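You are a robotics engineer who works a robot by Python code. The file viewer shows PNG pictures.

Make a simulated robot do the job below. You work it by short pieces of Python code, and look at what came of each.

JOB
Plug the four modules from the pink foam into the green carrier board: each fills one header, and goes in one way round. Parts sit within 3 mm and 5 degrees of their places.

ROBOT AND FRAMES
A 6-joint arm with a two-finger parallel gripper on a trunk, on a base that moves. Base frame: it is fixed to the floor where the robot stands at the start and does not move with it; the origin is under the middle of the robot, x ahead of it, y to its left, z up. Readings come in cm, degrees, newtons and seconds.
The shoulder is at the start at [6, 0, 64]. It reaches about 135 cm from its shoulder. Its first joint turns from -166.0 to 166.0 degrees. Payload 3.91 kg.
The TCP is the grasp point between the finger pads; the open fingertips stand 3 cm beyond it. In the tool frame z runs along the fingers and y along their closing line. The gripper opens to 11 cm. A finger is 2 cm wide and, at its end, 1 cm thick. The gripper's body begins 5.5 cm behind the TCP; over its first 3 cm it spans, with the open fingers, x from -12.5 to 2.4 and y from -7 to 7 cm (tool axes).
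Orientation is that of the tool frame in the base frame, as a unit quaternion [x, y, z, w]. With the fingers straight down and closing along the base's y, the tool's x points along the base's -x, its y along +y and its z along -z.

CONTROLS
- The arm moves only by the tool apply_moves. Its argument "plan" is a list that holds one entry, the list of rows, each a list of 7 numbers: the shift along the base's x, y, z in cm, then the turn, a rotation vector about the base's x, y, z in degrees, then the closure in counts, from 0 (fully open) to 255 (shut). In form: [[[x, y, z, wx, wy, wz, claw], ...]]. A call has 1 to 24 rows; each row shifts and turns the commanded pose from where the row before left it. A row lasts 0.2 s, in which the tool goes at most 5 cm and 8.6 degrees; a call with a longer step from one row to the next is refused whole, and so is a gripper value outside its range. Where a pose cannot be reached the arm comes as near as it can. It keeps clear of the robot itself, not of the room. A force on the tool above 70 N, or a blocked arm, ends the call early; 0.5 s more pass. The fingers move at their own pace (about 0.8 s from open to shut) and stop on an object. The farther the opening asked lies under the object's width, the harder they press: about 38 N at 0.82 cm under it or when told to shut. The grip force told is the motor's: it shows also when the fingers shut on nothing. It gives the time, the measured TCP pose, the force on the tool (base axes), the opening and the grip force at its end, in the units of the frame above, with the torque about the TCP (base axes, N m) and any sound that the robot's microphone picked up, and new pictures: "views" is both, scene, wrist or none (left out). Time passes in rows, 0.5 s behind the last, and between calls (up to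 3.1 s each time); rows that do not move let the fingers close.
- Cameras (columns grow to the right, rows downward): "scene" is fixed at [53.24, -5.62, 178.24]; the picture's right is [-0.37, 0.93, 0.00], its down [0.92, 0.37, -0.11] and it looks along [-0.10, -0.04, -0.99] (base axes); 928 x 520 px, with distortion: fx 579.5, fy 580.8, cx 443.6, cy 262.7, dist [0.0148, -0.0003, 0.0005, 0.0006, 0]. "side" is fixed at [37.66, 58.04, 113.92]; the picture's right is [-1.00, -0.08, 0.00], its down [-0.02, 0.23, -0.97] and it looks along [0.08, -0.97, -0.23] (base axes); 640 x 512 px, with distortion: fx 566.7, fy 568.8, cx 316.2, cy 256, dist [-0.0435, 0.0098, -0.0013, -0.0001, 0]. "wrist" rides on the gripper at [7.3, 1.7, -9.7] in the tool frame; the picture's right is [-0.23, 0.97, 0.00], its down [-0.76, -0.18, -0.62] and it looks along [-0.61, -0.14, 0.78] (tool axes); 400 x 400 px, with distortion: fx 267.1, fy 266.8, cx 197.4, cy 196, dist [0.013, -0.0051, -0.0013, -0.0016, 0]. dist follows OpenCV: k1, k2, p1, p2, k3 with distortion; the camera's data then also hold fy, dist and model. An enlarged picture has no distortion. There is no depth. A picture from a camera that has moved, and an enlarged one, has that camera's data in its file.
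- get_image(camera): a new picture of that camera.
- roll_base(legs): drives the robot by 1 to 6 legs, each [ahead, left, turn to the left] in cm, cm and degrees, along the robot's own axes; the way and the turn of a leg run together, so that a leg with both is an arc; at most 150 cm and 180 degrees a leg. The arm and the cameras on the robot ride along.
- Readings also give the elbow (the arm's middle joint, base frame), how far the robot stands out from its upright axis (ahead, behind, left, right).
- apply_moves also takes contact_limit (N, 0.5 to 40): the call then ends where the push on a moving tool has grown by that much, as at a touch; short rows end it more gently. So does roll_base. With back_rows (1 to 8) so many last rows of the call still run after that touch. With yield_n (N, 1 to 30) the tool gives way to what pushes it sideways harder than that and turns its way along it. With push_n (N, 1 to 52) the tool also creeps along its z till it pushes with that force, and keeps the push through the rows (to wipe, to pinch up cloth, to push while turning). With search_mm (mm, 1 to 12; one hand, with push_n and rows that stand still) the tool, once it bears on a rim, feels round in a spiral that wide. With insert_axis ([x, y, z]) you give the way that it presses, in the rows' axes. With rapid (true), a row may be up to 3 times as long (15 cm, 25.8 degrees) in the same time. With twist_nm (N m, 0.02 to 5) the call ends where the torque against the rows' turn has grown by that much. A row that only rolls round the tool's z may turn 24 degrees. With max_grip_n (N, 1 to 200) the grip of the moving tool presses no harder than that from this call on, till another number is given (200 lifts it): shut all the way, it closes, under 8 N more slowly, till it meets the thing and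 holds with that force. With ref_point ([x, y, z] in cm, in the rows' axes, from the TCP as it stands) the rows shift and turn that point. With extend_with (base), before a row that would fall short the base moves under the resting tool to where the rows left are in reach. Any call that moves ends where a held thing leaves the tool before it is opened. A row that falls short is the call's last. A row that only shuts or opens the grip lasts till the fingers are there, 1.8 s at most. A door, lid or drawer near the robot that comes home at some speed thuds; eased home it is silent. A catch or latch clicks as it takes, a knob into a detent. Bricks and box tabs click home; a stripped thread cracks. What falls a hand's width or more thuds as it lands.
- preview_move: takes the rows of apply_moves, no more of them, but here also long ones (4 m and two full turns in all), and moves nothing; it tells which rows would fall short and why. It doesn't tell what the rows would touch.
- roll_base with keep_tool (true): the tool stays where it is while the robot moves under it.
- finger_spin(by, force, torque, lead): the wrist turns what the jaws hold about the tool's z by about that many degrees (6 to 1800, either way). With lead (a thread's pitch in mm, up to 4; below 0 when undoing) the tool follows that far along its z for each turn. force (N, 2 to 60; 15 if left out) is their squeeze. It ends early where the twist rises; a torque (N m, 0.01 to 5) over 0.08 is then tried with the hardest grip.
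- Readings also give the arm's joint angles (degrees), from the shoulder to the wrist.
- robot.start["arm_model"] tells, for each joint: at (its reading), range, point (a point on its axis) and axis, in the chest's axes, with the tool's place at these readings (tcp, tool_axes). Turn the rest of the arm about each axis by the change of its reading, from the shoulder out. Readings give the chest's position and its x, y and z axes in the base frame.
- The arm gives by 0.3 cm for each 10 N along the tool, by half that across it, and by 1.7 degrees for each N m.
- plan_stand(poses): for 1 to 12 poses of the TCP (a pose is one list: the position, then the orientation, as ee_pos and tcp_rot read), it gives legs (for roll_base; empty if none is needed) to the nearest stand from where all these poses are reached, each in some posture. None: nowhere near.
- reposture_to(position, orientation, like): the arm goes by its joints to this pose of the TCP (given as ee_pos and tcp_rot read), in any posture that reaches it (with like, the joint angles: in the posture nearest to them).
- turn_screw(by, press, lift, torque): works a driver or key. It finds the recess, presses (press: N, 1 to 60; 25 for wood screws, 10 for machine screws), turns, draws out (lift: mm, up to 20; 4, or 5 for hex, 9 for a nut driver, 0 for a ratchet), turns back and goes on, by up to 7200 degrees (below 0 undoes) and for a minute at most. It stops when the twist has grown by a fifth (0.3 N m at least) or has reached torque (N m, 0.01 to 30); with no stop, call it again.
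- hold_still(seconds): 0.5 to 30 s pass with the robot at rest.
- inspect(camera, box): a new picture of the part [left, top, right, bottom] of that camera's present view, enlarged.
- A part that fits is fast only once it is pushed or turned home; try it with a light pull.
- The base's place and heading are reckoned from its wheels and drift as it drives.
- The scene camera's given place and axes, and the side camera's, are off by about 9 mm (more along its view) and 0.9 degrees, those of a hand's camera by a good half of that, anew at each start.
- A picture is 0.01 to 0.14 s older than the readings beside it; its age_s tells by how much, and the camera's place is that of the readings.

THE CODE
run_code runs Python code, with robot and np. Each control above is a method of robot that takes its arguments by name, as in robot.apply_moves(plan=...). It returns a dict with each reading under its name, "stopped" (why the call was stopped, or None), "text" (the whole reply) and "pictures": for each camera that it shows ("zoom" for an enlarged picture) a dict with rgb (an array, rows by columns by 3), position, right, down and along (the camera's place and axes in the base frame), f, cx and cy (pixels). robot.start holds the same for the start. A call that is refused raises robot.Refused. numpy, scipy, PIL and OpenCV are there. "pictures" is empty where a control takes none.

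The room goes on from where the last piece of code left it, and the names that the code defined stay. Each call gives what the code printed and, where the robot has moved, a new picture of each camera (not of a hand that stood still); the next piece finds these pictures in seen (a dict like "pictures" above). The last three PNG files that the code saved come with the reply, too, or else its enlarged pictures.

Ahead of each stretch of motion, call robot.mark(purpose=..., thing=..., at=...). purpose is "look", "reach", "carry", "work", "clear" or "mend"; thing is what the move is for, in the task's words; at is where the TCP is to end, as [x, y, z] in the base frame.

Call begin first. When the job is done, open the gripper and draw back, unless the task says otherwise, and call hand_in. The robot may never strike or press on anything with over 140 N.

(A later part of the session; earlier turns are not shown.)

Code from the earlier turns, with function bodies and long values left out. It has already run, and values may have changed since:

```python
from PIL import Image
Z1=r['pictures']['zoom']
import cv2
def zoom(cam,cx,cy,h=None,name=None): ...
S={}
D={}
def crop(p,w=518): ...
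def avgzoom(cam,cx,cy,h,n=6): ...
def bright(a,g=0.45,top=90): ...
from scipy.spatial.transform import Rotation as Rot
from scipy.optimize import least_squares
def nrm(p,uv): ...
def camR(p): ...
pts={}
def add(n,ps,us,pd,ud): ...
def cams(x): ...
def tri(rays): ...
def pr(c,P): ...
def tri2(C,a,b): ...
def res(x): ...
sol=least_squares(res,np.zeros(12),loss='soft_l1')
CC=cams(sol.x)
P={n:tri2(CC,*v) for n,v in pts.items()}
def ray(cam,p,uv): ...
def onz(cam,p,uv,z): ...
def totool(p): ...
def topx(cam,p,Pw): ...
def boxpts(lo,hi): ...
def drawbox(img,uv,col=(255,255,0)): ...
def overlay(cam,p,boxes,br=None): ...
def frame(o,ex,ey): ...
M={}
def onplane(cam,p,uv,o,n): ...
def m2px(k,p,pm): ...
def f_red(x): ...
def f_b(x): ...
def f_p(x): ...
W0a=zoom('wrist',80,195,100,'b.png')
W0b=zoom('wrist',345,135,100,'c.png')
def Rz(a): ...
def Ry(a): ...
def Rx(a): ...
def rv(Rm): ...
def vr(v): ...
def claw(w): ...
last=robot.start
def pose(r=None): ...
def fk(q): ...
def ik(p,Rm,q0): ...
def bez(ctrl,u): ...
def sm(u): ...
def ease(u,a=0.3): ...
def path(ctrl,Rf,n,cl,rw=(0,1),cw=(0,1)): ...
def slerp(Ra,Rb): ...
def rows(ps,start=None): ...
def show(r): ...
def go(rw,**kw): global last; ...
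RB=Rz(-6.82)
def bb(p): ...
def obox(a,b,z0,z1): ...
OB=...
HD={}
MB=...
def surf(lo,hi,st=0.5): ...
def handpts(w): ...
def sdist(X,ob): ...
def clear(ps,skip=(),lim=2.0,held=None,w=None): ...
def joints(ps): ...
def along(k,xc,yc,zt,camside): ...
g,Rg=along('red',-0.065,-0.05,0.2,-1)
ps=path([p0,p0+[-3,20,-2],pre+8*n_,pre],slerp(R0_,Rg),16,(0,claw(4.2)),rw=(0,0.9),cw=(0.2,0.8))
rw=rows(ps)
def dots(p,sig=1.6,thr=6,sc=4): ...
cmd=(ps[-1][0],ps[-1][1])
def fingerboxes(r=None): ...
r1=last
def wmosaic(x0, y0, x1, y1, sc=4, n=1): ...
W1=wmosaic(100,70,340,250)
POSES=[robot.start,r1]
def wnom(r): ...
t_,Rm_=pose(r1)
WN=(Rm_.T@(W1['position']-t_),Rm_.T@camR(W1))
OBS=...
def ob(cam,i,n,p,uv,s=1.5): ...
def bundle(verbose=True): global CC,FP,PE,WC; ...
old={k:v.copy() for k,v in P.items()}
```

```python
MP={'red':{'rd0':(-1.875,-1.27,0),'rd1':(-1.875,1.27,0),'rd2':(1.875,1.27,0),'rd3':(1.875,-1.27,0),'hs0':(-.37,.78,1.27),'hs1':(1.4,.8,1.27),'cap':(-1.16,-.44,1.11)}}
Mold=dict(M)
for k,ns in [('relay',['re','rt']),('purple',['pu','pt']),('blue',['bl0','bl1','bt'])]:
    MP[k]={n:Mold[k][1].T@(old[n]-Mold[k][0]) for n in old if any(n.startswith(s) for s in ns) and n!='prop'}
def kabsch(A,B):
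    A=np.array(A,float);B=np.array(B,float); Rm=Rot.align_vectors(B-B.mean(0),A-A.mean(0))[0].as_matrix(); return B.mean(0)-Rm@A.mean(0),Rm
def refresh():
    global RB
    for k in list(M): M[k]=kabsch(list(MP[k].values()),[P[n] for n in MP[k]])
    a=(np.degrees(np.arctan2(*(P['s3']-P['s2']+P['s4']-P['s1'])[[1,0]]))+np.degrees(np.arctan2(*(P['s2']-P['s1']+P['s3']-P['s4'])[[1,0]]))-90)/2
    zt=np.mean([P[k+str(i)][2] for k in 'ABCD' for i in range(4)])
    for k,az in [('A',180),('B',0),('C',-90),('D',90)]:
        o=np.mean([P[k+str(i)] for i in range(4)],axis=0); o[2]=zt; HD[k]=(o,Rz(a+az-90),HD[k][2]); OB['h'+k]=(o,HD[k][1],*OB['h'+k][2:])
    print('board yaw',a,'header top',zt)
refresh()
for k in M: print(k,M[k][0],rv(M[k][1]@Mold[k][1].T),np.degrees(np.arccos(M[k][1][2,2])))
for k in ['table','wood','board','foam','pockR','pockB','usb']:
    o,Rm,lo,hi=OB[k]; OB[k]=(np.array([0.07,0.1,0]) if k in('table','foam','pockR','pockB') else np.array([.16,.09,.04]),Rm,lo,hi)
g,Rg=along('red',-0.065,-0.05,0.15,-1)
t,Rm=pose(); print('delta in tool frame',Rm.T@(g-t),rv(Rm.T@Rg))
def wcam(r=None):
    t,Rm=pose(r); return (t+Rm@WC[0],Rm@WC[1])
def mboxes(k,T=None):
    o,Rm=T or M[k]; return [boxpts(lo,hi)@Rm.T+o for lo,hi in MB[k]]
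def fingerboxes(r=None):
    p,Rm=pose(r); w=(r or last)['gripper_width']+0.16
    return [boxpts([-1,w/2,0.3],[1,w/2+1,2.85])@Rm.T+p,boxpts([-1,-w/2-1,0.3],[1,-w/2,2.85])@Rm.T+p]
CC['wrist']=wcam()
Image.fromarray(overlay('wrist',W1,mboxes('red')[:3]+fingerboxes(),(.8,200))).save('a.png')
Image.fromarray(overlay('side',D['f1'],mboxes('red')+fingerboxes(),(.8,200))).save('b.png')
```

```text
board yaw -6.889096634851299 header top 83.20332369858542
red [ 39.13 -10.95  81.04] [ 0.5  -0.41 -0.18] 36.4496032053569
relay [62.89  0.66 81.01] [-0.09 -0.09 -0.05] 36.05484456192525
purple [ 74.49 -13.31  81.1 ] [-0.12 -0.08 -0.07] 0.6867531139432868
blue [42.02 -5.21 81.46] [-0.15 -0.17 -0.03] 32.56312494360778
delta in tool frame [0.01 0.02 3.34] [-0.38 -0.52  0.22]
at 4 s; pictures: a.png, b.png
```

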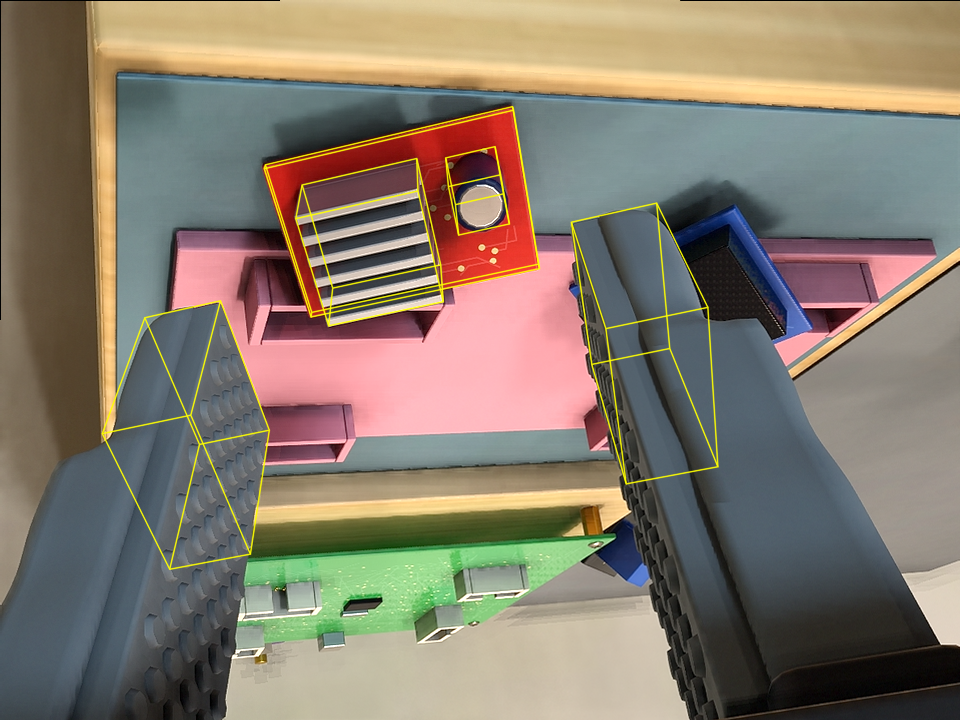

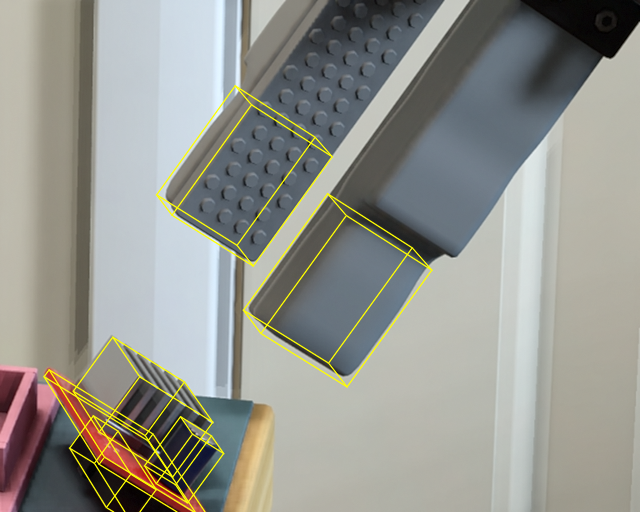

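```python
g,Rg=along('red',-0.065,-0.05,0.17,-1); Rg=vr(0.5*rv(Rg@pose()[1].T))@pose()[1]
c=claw(4.2)
ps=path([pose()[0],g],slerp(pose()[1],Rg),7,(c,c))
r=go(rows(ps),contact_limit=6)
print('err',pose()[1].T@(pose()[0]-g),rv(pose()[1]@Rg.T))
if not r['stopped']:
    r=go([[0,0,0,0,0,0,255]],max_grip_n=30)
r2=last
W2=wmosaic(100,70,340,250); Image.fromarray(bright(W2['rgb'],.8,200)).save('a.png')
D['f2']=avgzoom('side',350,368,60,3); Image.fromarray(bright(D['f2']['rgb'],.7,200)).save('b.png')
```

```text
t: 6.6
ee_pos: [37.29, -11.58, 83.61]
tcp_rot: [-0.153, 0.938, 0.046, 0.308]
force: [0.9, 0.3, -0.7]
wrist_torque: [-0.03, -0.01, -0.04]
gripper_width: 4.21
finger_force: 0.0
joint angles: [38.0, -32.0, 0.0, 144.3, 38.4, 52.1, -76.5]
elbow: [-15.5, 16.73, 116.41]
joints allow a turn about the tool's z of: [240.0, -90.0]
robot x, y, heading: [-0.24, -0.01, -0.1]
stands out: [42.8, 30.5, 30.5, 30.5]
chest position: [5.98, 0.04, 63.93]
chest axes: [[1.0, 0.0, -0.0005], [0.0, 1.0, -0.0004], [0.0005, 0.0004, 1.0]]
err [-0.01 -0.09 -0.06] [-0.23 -0.17  0.33]
t: 7.4
ee_pos: [37.28, -11.53, 83.58]
tcp_rot: [-0.153, 0.938, 0.046, 0.307]
force: [-0.2, -0.5, 0.3]
mean force: [-0.15, 0.11, 0.18]
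wrist_torque: [-0.01, 0.03, 0.01]
gripper_width: 2.87
finger_force: 28.4
joint angles: [37.9, -32.0, 0.0, 144.4, 38.3, 52.1, -76.4]
elbow: [-15.5, 16.73, 116.41]
joints allow a turn about the tool's z of: [240.0, -90.0]
robot x, y, heading: [-0.24, -0.01, -0.1]
stands out: [42.8, 30.5, 30.5, 30.5]
chest position: [5.98, 0.03, 63.93]
chest axes: [[1.0, 0.0, -0.0005], [0.0, 1.0, -0.0004], [0.0005, 0.0004, 1.0]]
at 7 s; pictures: scene, wrist, side, a.png, b.png
```

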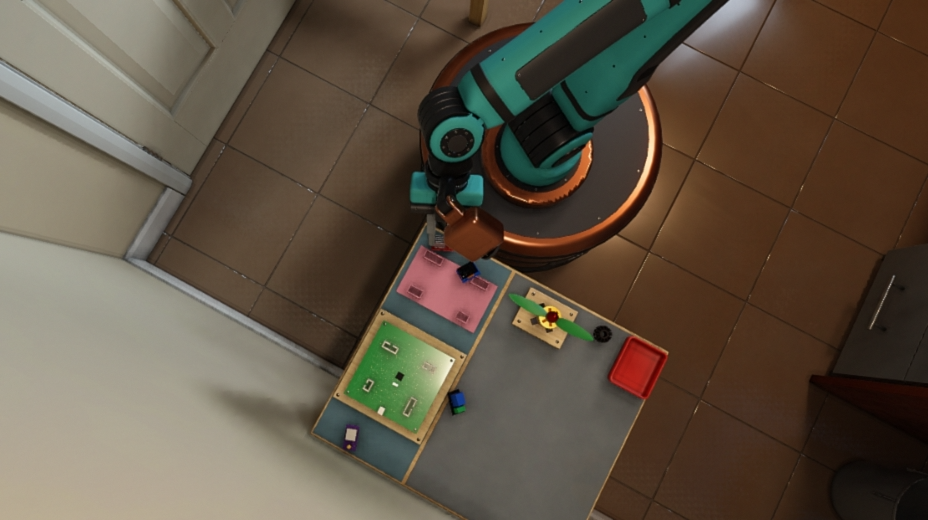

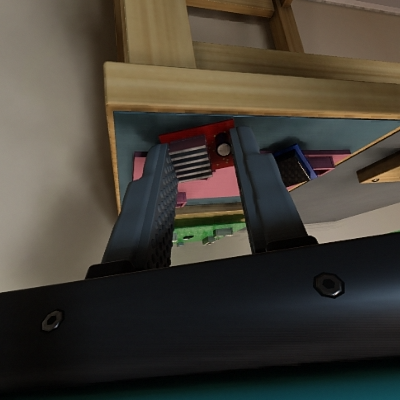

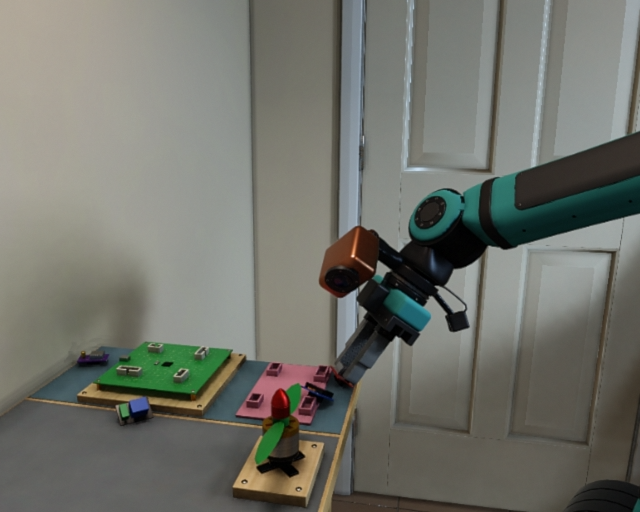

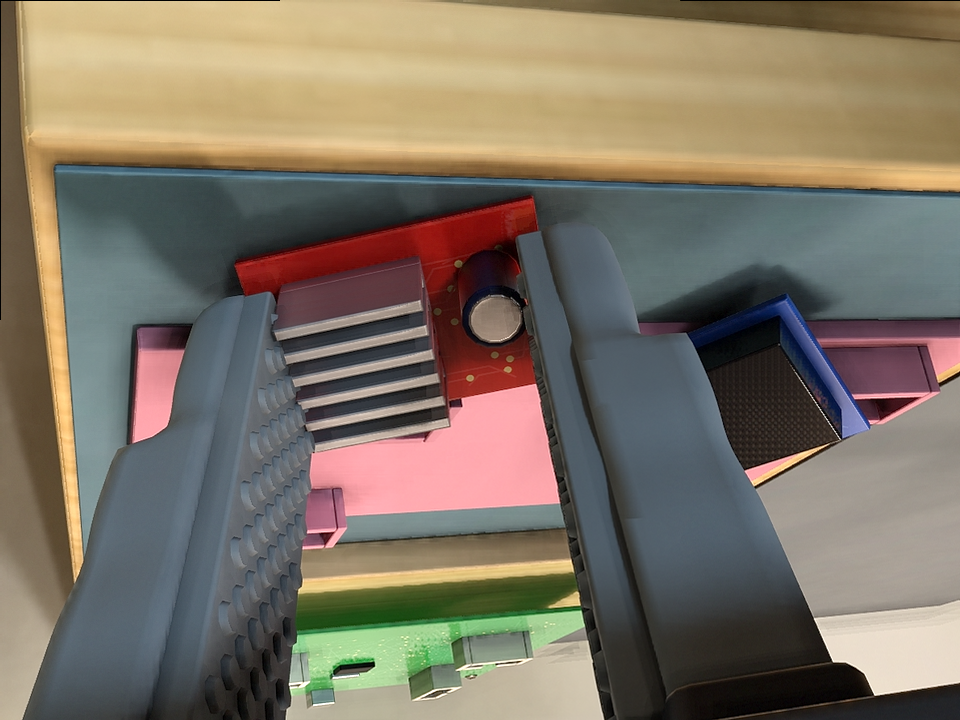

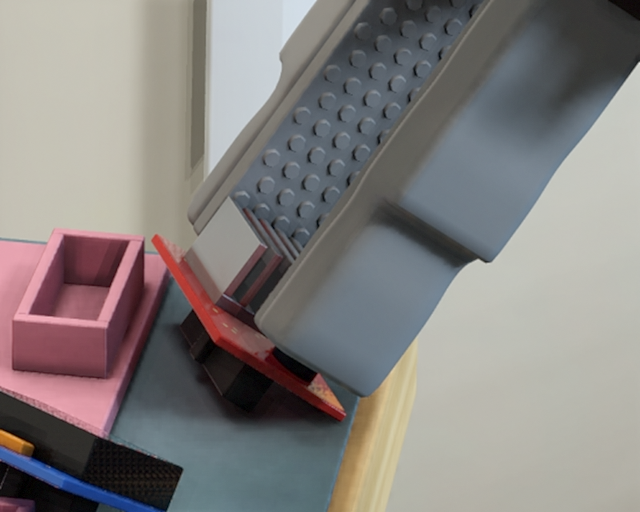

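```python
def inhand(k,r=None):
    t,Rm=pose(r); return (Rm.T@(M[k][0]-t),Rm.T@M[k][1])
def toolfor(o,Rm,ih):
    Rt=Rm@ih[1].T; return o-Rt@ih[0],Rt
IH=inhand('red'); print(IH[0],rv(IH[1]))
Mred0=M.pop('red')
tg,Rt=toolfor(HD['D'][0]+[0,0,0.91+0.6],HD['D'][1],IH)
p0,Ra=pose()
ps=path([p0,p0+[-1.5,-0.5,9],tg+[-5,0,8],tg+[0,0,6],tg],slerp(Ra,Rt),18,(255,255),rw=(0.1,0.9))
rw=rows(ps); print(np.abs(np.array(rw)).max(0)); joints(ps); clear(ps,held=('red',*IH),w=2.9)
pv=robot.preview_move(plan=[rw])['text']; print(pv)
if 'every row' in pv:
    robot.mark(purpose='carry',thing='red module',at=[float(v) for v in tg])
    r3=go(rw); print('err',pose()[0]-tg,rv(pose()[1]@Rt.T))
    W3=wmosaic(90,50,350,260); Image.fromarray(bright(W3['rgb'],.9,230)).save('a.png')
    D['f3']=avgzoom('side',128,362,56,3); Image.fromarray(bright(D['f3']['rgb'],.7,200)).save('b.png')
```

```text
[-0.07 -0.01  3.2 ] [-127.83  126.64   -0.52]
[  2.85   0.56   1.54   2.58   2.12   5.45 255.  ]
q end [  5.76   2.66   0.   107.59  -0.29  69.58 -89.31] min [  5.76 -32.36   0.   106.33  -0.29  52.11 -89.31] max [ 37.63   2.66   0.   144.16  38.    71.76 -72.84] step [3.97 3.43 0.   3.61 3.7  1.9  2.8 ] elbow [ 13.32  -0.78 122.99]
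[(0.26, ('held', 'table'), 0), (0.53, ('held', 'pockR'), 0), (0.6, ('held', 'hD'), 17), (0.67, ('held', 'foam'), 0), (0.69, ('fingers', 'table'), 0), (0.73, ('fingers', 'pockR'), 0), (1.34, ('fingers', 'foam'), 0), (1.54, ('held', 'board'), 17), (1.7, ('fingers', 'hD'), 17)]
every row is in reach
t: 10.0
ee_pos: [50.66, -8.54, 92.81]
tcp_rot: [-0.429, 0.889, 0.023, 0.162]
force: [-0.5, 0.1, 0.2]
wrist_torque: [0.01, -0.01, 0.02]
gripper_width: 0.16
finger_force: 0.1
joint angles: [17.5, -17.2, 0.0, 122.2, 16.3, 63.9, -74.7]
elbow: [-6.67, 4.04, 121.86]
joints allow a turn about the tool's z of: [240.0, -90.0]
robot x, y, heading: [-0.26, -0.01, -0.1]
stands out: [55.9, 30.5, 30.5, 30.5]
chest position: [5.96, 0.02, 63.93]
chest axes: [[1.0, 0.0001, -0.0005], [-0.0001, 1.0, -0.0001], [0.0005, 0.0001, 1.0]]
stopped in row 11: the held thing left the tool; the commanded pose is now the measured one
err [-15.4   -2.34   4.9 ] [ 14.92 -12.21 -31.78]
at 10 s; pictures: scene, wrist, side, a.png, b.png
```

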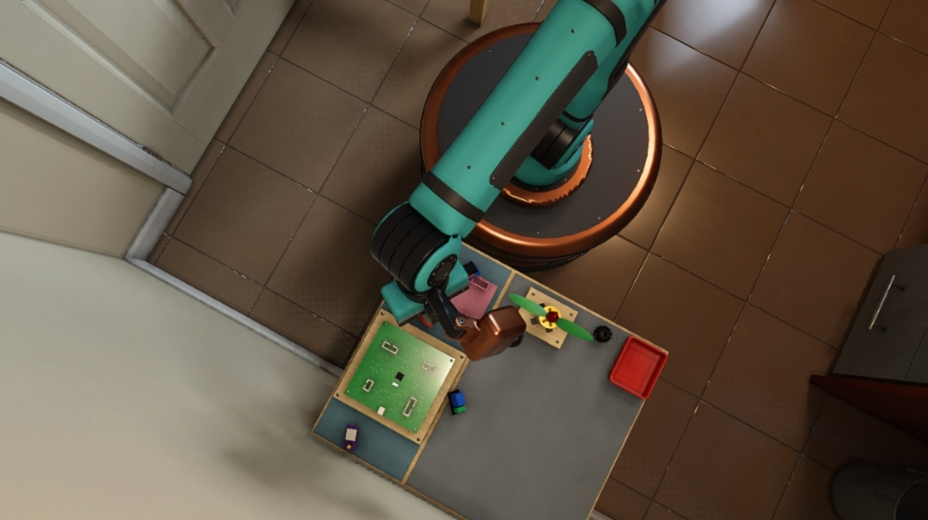

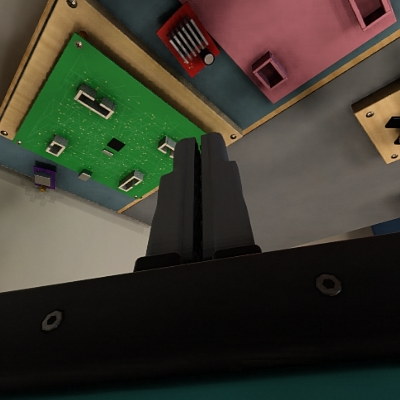

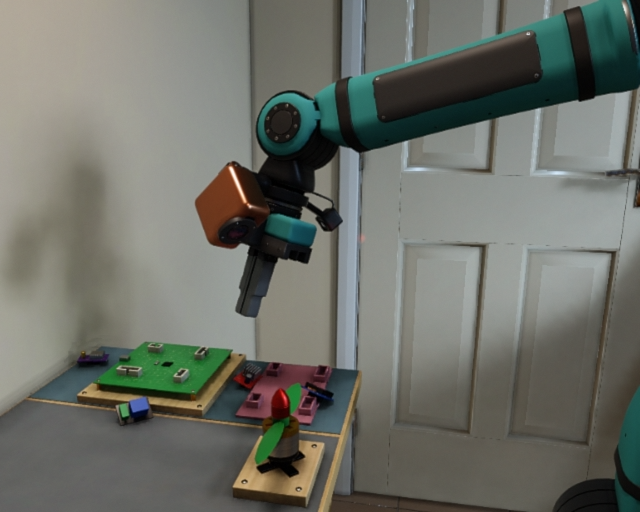

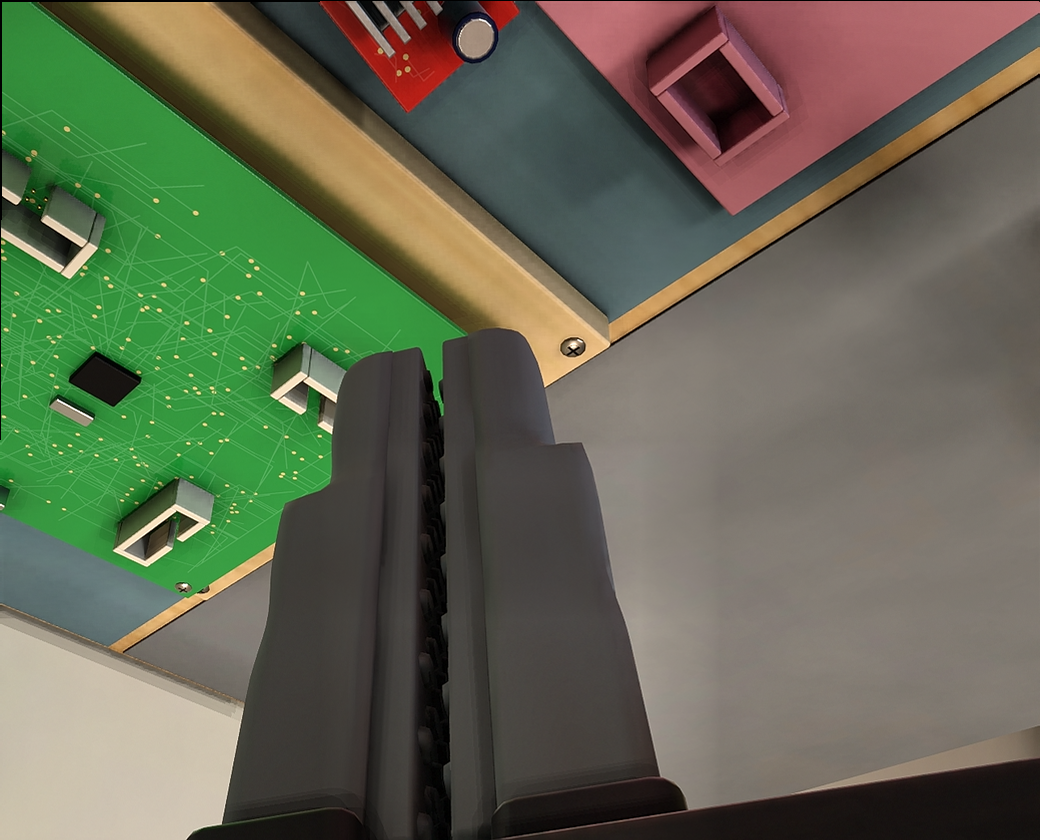

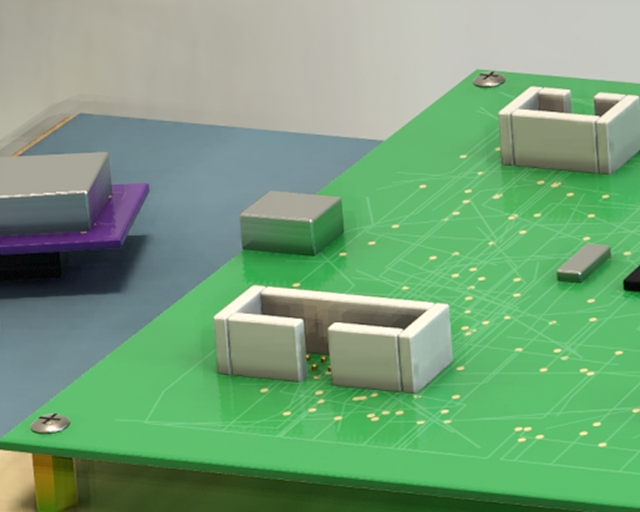

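```python
W3b=wmosaic(130,0,250,100,sc=6); Image.fromarray(bright(W3b['rgb'],.8,220)).save('a.png')
D['red3']=avgzoom('side',249,377,40,3); Image.fromarray(bright(D['red3']['rgb'],.7,180)).save('b.png')
W3c=wmosaic(10,0,290,220,sc=4); Image.fromarray(bright(W3c['rgb'],.9,230)).save('c.png')
t_,Rm_=pose(r3); print(Rm_.T@(W3['position']-t_), rv(Rm_.T@camR(W3)@WN[1].T))
t_,Rm_=pose(r2); print(Rm_.T@(W2['position']-t_), rv(Rm_.T@camR(W2)@WN[1].T))
print(r3.keys())
```

```text
[ 7.3   1.71 -9.76] [-0.07 -0.05  0.01]
[ 7.4   1.62 -9.68] [-0.1  -0.13 -0.08]
dict_keys(['stopped', 'text', 't', 'ee_pos', 'tcp_rot', 'force', 'wrist_torque', 'gripper_width', 'finger_force', 'joint angles', 'elbow', "joints allow a turn about the tool's z of", 'robot x, y, heading', 'stands out', 'chest position', 'chest axes', 'stopped in row 11', 'pictures'])
at 10 s; pictures: a.png, b.png, c.png
```

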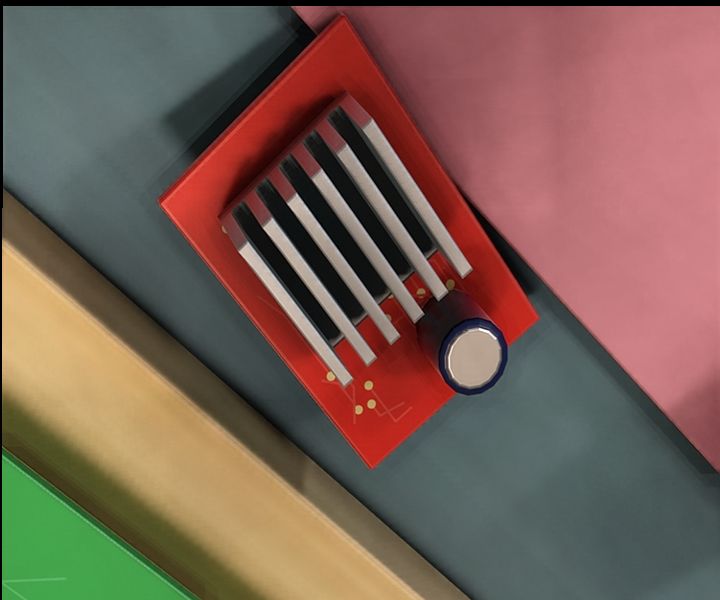

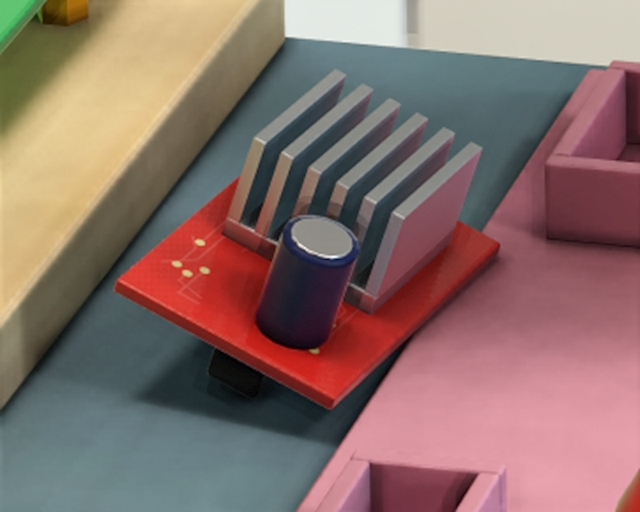

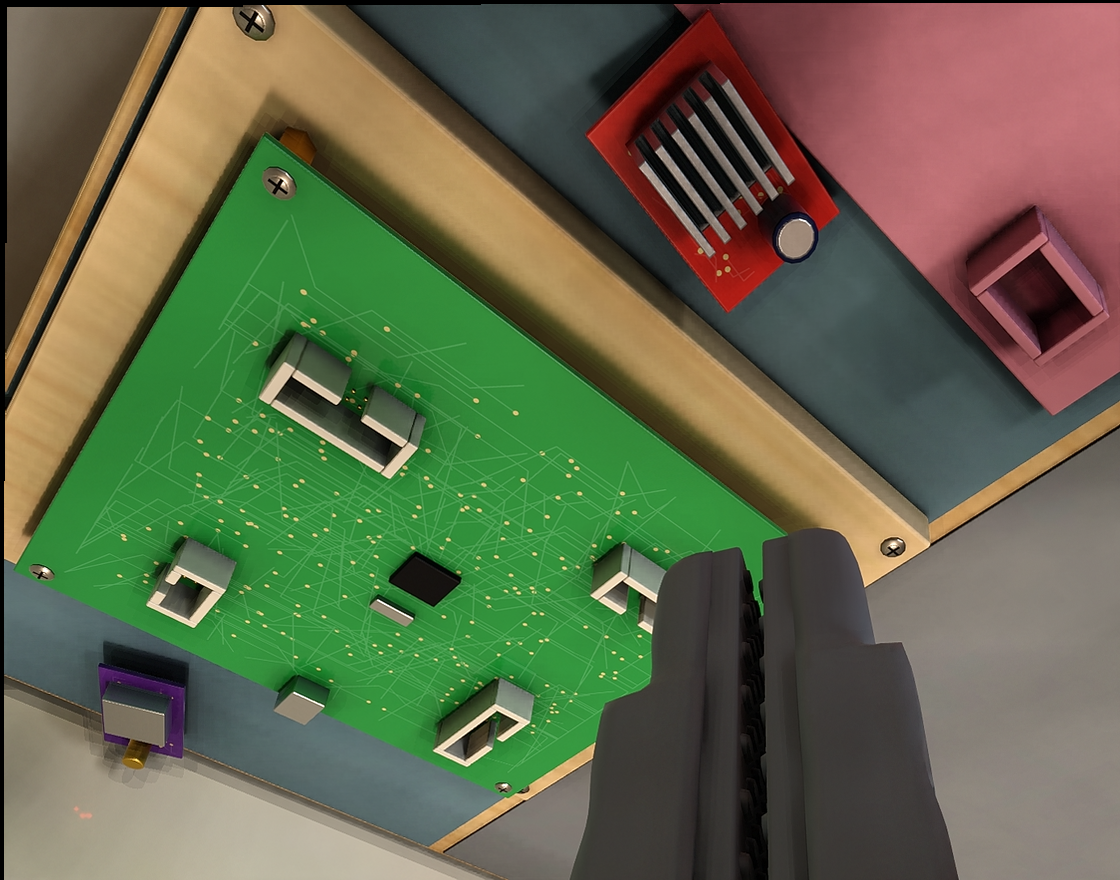

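```python
POSES.append(r3); i=2
for n,uv in dict(w1=(254,21),s1=(279,185),s4=(41,573),s3=(504,788),w2=(892,549),f2=(1053,413),A3=(260,400),A0=(287,368),A1=(420,443),A2=(390,477),C3=(147,604),C2=(194,627),C1=(226,588),D3=(434,750),D2=(467,767),D1=(533,720),B3=(592,596),pu0=(99,667),pu1=(187,672),pu2=(182,757),pu3=(104,743),pt2=(164,747),pt3=(105,733)).items(): ob('wrist',i,n,W3c,uv)
ob('wrist',i,'F-+',W3c,(741,547)); ob('wrist',i,'F++',W3c,(763,540))
new={'nd1':((372,468),(117,281)),'nd0':((538,317),(334,400)),'nd3':((344,13),(500,243)),'ns0':((346,389),(255,139)),'ns2':((473,271),(404,219)),'ns1':((238,250),(336,69)),'ns3':((373,118),(481,148)),'ncap':((474,357),(322,236))}
CC['wrist']=wcam(r3)
for n,(a,b) in new.items():
    ob('wrist',i,n,W3b,a,2); ob('side',i,n,D['red3'],b,2); P[n]=tri([ray('wrist',W3b,a),ray('side',D['red3'],b)])
OBS=[o for o in OBS if o[:3] not in [('side',0,'hs2'),('wrist',1,'hs2'),('scene',0,'hs2')]]
old2={k:v.copy() for k,v in P.items()}
bundle()
for n in ['rd0','re0','pu0','D0','s1','s3']: print(n,P[n],P[n]-old2[n])
MP['red']={'nd0':(-1.875,-1.27,0),'nd1':(-1.875,1.27,0),'nd3':(1.875,-1.27,0),'ns0':(-.37,.87,1.25),'ns1':(1.4,.87,1.25),'ns2':(-.37,-.87,1.25),'ns3':(1.4,-.87,1.25),'ncap':(-1.16,-.44,1.11)}
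M['red']=Mred0; refresh()
o,Rm=M['red']; print(o,'\n',Rm,np.degrees(np.arccos(Rm[2,2])))
for n in new: print(n,Rm.T@(P[n]-o))
CC['wrist']=(pose(r3)[0]+PE[2][:3]+vr(PE[2][3:])@pose(r3)[1]@WC[0],vr(PE[2][3:])@pose(r3)[1]@WC[1])
Image.fromarray(overlay('wrist',W3b,mboxes('red')[:3],(.8,200))).save('a.png')
Image.fromarray(overlay('side',D['red3'],mboxes('red'),(.7,180))).save('b.png')
```

```text
cost 75.73876762062812 cams [-0.15 -0.52  1.16  0.2   0.65 -0.59  0.    0.32  0.07 -0.05  0.44 -0.22 -0.84 -0.38  0.56 -0.01  0.08  0.41] 
finger [  1.     0.08   2.86   0.55   1.66  -5.01  -8.51   0.94 -14.26] 
pose err [[ 0.02 -0.   -0.01  0.03  0.02 -0.06]
 [ 0.02  0.03 -0.01  0.    0.01 -0.  ]
 [-0.07 -0.02  0.03 -0.05 -0.03  0.02]]
('scene', 0, 'w3') [0.04 2.31]
('side', 0, 'A1') [0.93 2.41]
('wrist', 0, 'F--') [2.12 0.23]
('side', 1, 'F--') [1.91 2.51]
('wrist', 2, 'A0') [-0.03 -2.59]
('wrist', 2, 'A1') [-0.59  3.08]
('wrist', 2, 'pu1') [-1.48 10.01]
rd0 [37.6  -9.46 80.18] [ 0.04  0.03 -0.08]
re0 [62.04 -1.31 81.66] [ 0.07 -0.   -0.11]
pu0 [ 72.86 -14.85  80.99] [ 0.05 -0.02 -0.1 ]
D0 [64.6  -6.53 83.09] [ 0.07 -0.01 -0.11]
s1 [ 55.31 -15.02  82.3 ] [ 0.05 -0.01 -0.1 ]
s3 [69.34 -4.04 82.3 ] [ 0.07 -0.02 -0.11]
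board yaw -6.968996123742237 header top 83.09767004839765
[51.41 -9.26 81.02] 
 [[-0.29  0.9  -0.32]
 [-0.96 -0.27  0.1 ]
 [ 0.01  0.33  0.94]] 19.437416945450504
nd1 [-1.88  1.28 -0.  ]
nd0 [-1.87 -1.29 -0.01]
nd3 [ 1.91 -1.29 -0.01]
ns0 [-0.4   0.88  1.26]
ns2 [-0.39 -0.9   1.25]
ns1 [1.42 0.89 1.25]
ns3 [ 1.41 -0.9   1.24]
ncap [-1.17 -0.4   1.14]
at 10 s; pictures: a.png, b.png
```

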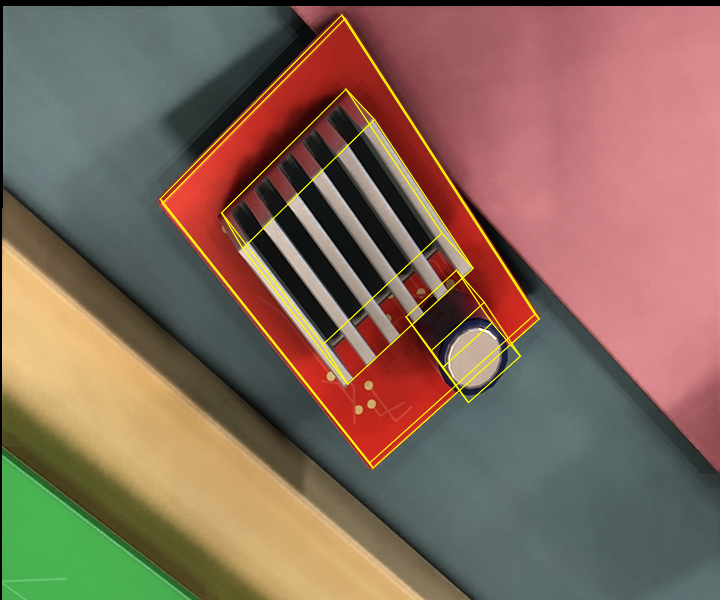

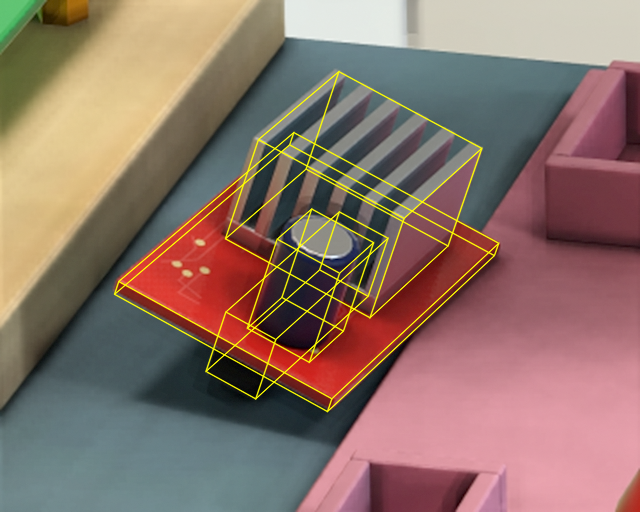

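```python
for k in ['table','wood','board','foam','pockR','pockB','usb']:
    o,Rm,lo,hi=OB[k]; OB[k]=(np.array([0.12,0.11,-0.08]) if k in('table','foam','pockR','pockB') else np.array([.22,.08,-.07]),Rm,lo,hi)
a=onz('scene',Z1,(287,275),81.37); b=onz('scene',Z1,(325,335),81.37); OB['pock3']=obox(a[:2],b[:2],80,81.39); print(a,b)
a=onz('scene',Z1,(481,377),81.37); b=onz('scene',Z1,(506,433),81.37); OB['pock4']=obox(a[:2],b[:2],80,81.39)
MB['red'][0]=([-1.89,-1.285,-.16],[1.89,1.285,0]); MB['red'][1]=([-.4,-.9,0],[1.42,.89,1.25]); MB['red'][2]=([-1.55,-.78,0],[-.79,-.02,1.14])
g,Rg=along('red',0,0.35,-0.52,-1); n_=M['red'][1][:,2]
c=claw(4.7); clear([(g,Rg,c)],lim=1.2); clear([(g,Rg,claw(3.75))],lim=1.0,skip=('red',))
p0,Ra=pose(); pre=g+2.2*n_
ps=path([p0,pre+4*n_,pre],slerp(Ra,Rg),12,(250,c),rw=(0,0.9),cw=(0,0.5))
rw=rows(ps); print(np.abs(np.array(rw)).max(0)); joints(ps); clear(ps)
pv=robot.preview_move(plan=[rw])['text']; print(pv)
```

```text
[ 47.5  -13.54  81.37] [ 49.27 -11.1   81.37]
[(0.24, ('fingers', 'table'), 0), (0.25, ('fingers', 'foam'), 0), (0.46, ('fingers', 'red0'), 0), (0.49, ('fingers', 'pock3'), 0), (0.65, ('fingers', 'wood'), 0), (0.8, ('fingers', 'red2'), 0), (0.93, ('fingers', 'red1'), 0), (1.11, ('fingers', 'red3'), 0)]
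[(0.24, ('fingers', 'table'), 0), (0.32, ('fingers', 'foam'), 0), (0.57, ('fingers', 'pock3'), 0), (0.74, ('fingers', 'wood'), 0)]
[  0.25   0.07   0.89   0.66   0.02   7.79 233.  ]
q end [ 10.1  -17.97   0.   130.77  -3.51  48.01   8.56] min [ 10.09 -19.56   0.   122.49  -3.51  48.01 -72.68] max [ 17.17 -17.29   0.   130.77  16.04  63.22   8.56] step [ 1.02  0.67  0.    1.29  3.    2.32 10.36] elbow [ -7.68   2.39 121.8 ]
[(0.97, ('fingers', 'red2'), 11), (1.02, ('fingers', 'red1'), 11), (1.03, ('fingers', 'pock3'), 11), (1.74, ('fingers', 'red0'), 11), (1.94, ('fingers', 'pock4'), 11), (1.98, ('fingers', 'foam'), 11)]
every row is in reach
at 10 s; pictures: scene, wrist, side
```

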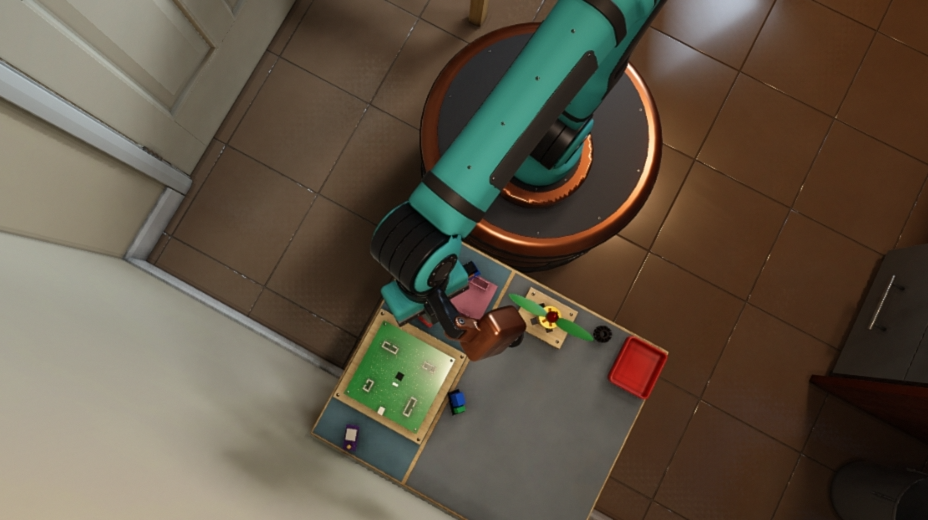

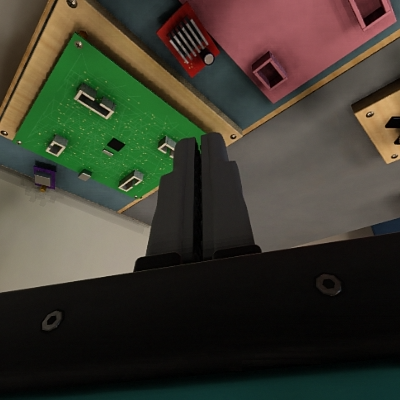

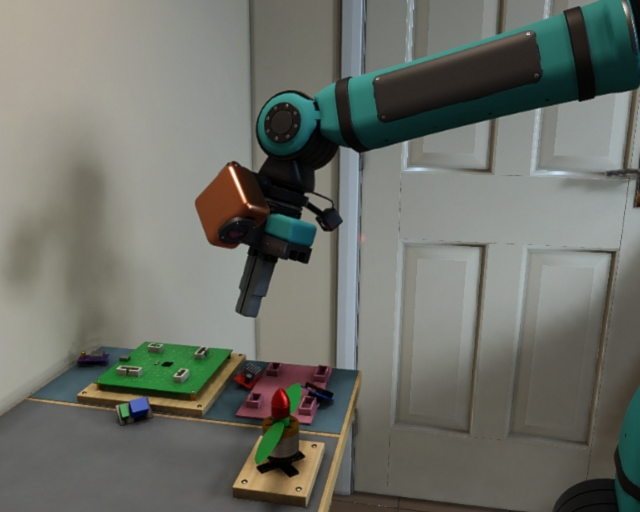

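```python
robot.mark(purpose='mend',thing='red module',at=[float(v) for v in g])
r4=go(rw,max_grip_n=200); print('err',pose()[1].T@(pose()[0]-pre),rv(pose()[1]@Rg.T))
CC['wrist']=wcam()
W4=wmosaic(100,70,300,230); D['f4']=avgzoom('side',252,364,64,3)
Image.fromarray(overlay('wrist',W4,mboxes('red')[:3]+fingerboxes(),(.8,220))).save('a.png')
Image.fromarray(overlay('side',D['f4'],mboxes('red')[:3]+fingerboxes(),(.8,200))).save('b.png')
```

```text
t: 13.6
ee_pos: [50.22, -8.92, 85.43]
tcp_rot: [0.147, 0.975, -0.029, 0.166]
force: [0.4, 1.0, 0.4]
wrist_torque: [0.01, -0.02, -0.01]
gripper_width: 4.72
finger_force: 0.1
joint angles: [10.2, -18.0, 0.0, 130.8, -3.7, 48.0, 8.9]
elbow: [-7.76, 2.56, 121.85]
joints allow a turn about the tool's z of: [160.0, -180.0]
robot x, y, heading: [-0.24, -0.01, -0.1]
stands out: [61.5, 30.5, 30.5, 30.5]
chest position: [5.99, -0.06, 63.88]
chest axes: [[1.0, 0.0, -0.0015], [0.0, 1.0, 0.0001], [0.0015, -0.0001, 1.0]]
err [ 0.05 -0.05  0.11] [-0.03  0.05 -0.41]
at 14 s; pictures: scene, wrist, side, a.png, b.png
```

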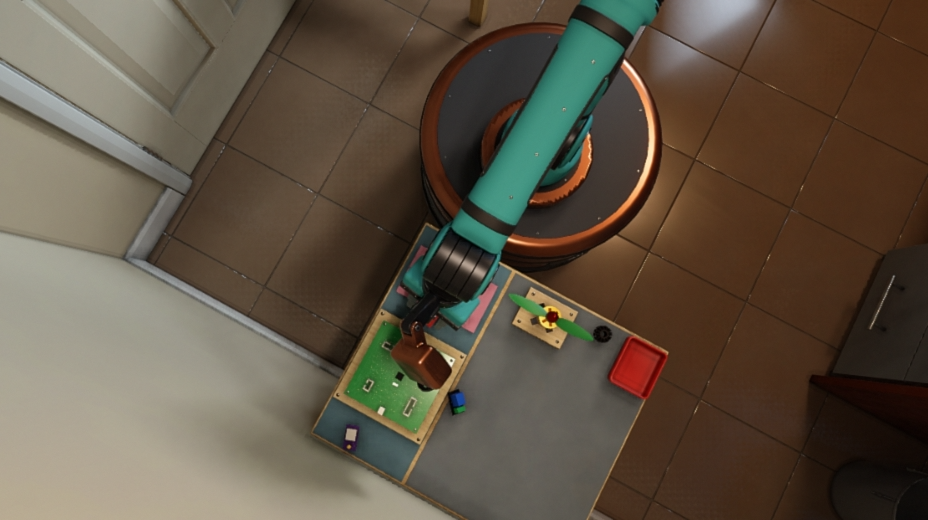

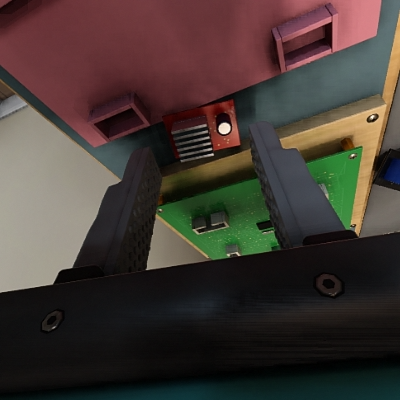

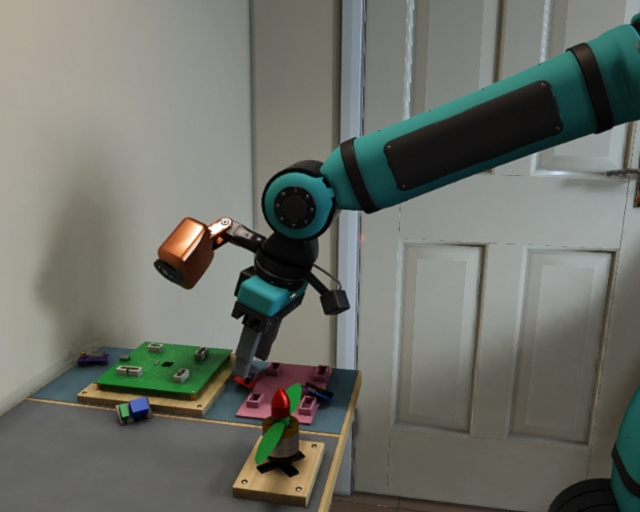

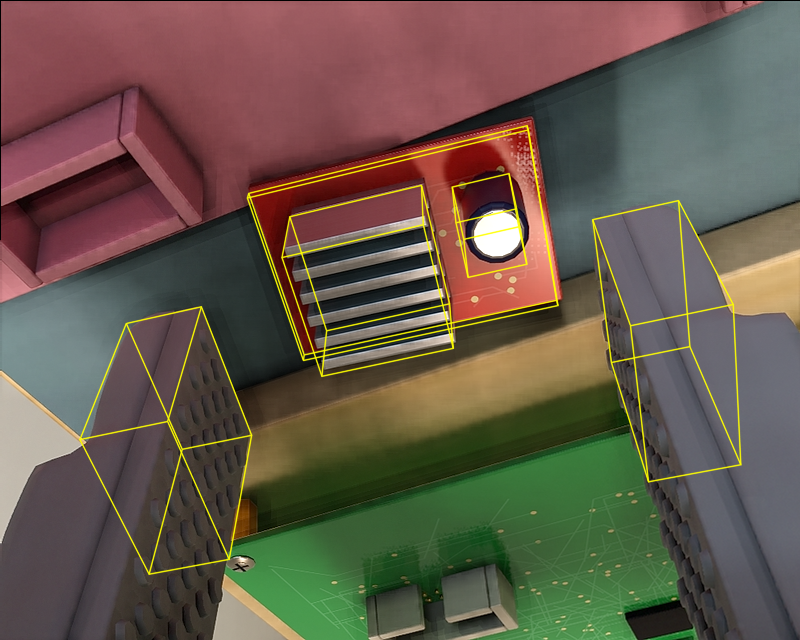

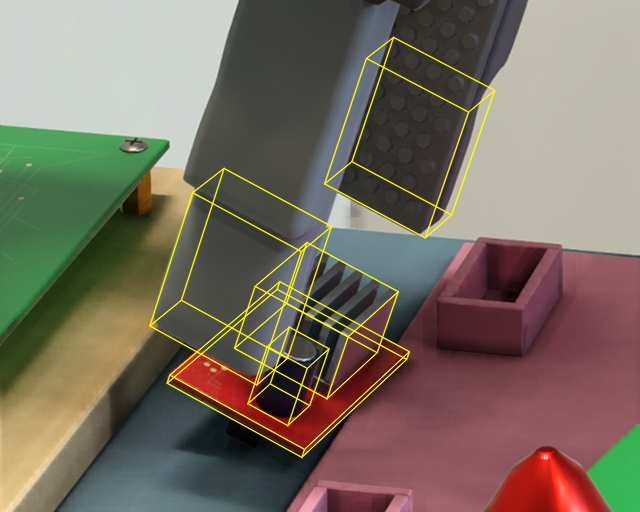

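```python
g2=g+Rg@np.array([0.03,0.03,0])
ps=path([pose()[0],g2],slerp(pose()[1],Rg),5,(c,c))
r=go(rows(ps),contact_limit=6)
print('err',pose()[1].T@(pose()[0]-g2),rv(pose()[1]@Rg.T))
if not r['stopped']:
    r=go([[0,0,0,0,0,0,255]])
r5=last; CC['wrist']=wcam()
W5=wmosaic(100,70,300,230); D['f5']=avgzoom('side',250,372,48,3)
Image.fromarray(overlay('wrist',W5,mboxes('red')[:2],(.8,220))).save('a.png')
Image.fromarray(bright(D['f5']['rgb'],.7,200)).save('b.png')
```

```text
t: 15.1
ee_pos: [51.03, -9.07, 83.55]
tcp_rot: [0.141, 0.976, -0.029, 0.165]
force: [-0.1, 1.2, -0.5]
wrist_torque: [-0.01, 0.0, 0.0]
gripper_width: 4.72
finger_force: 0.0
joint angles: [10.3, -16.6, 0.0, 131.8, -3.6, 45.6, 8.4]
elbow: [-6.48, 1.93, 122.13]
joints allow a turn about the tool's z of: [160.0, -180.0]
robot x, y, heading: [-0.24, -0.01, -0.1]
stands out: [62.1, 30.5, 30.5, 30.5]
chest position: [5.99, -0.06, 63.88]
chest axes: [[1.0, 0.0, -0.0016], [0.0, 1.0, 0.0001], [0.0016, -0.0001, 1.0]]
err [-0.13  0.03 -0.04] [-0.13  0.2   0.28]
t: 16.2
ee_pos: [51.03, -9.11, 83.52]
tcp_rot: [0.143, 0.975, -0.026, 0.168]
force: [-0.3, -0.7, 0.0]
mean force: [0.07, 0.02, 0.21]
wrist_torque: [0.0, 0.0, -0.01]
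gripper_width: 3.66
finger_force: 38.4
joint angles: [10.5, -16.7, 0.0, 131.9, -3.2, 45.3, 8.0]
elbow: [-6.6, 2.56, 121.97]
joints allow a turn about the tool's z of: [160.0, -180.0]
robot x, y, heading: [-0.24, -0.01, -0.1]
stands out: [62.1, 30.5, 30.5, 30.5]
chest position: [5.99, -0.06, 63.88]
chest axes: [[1.0, 0.0, -0.0015], [0.0, 1.0, 0.0001], [0.0015, -0.0001, 1.0]]
at 16 s; pictures: scene, wrist, side, a.png, b.png
```

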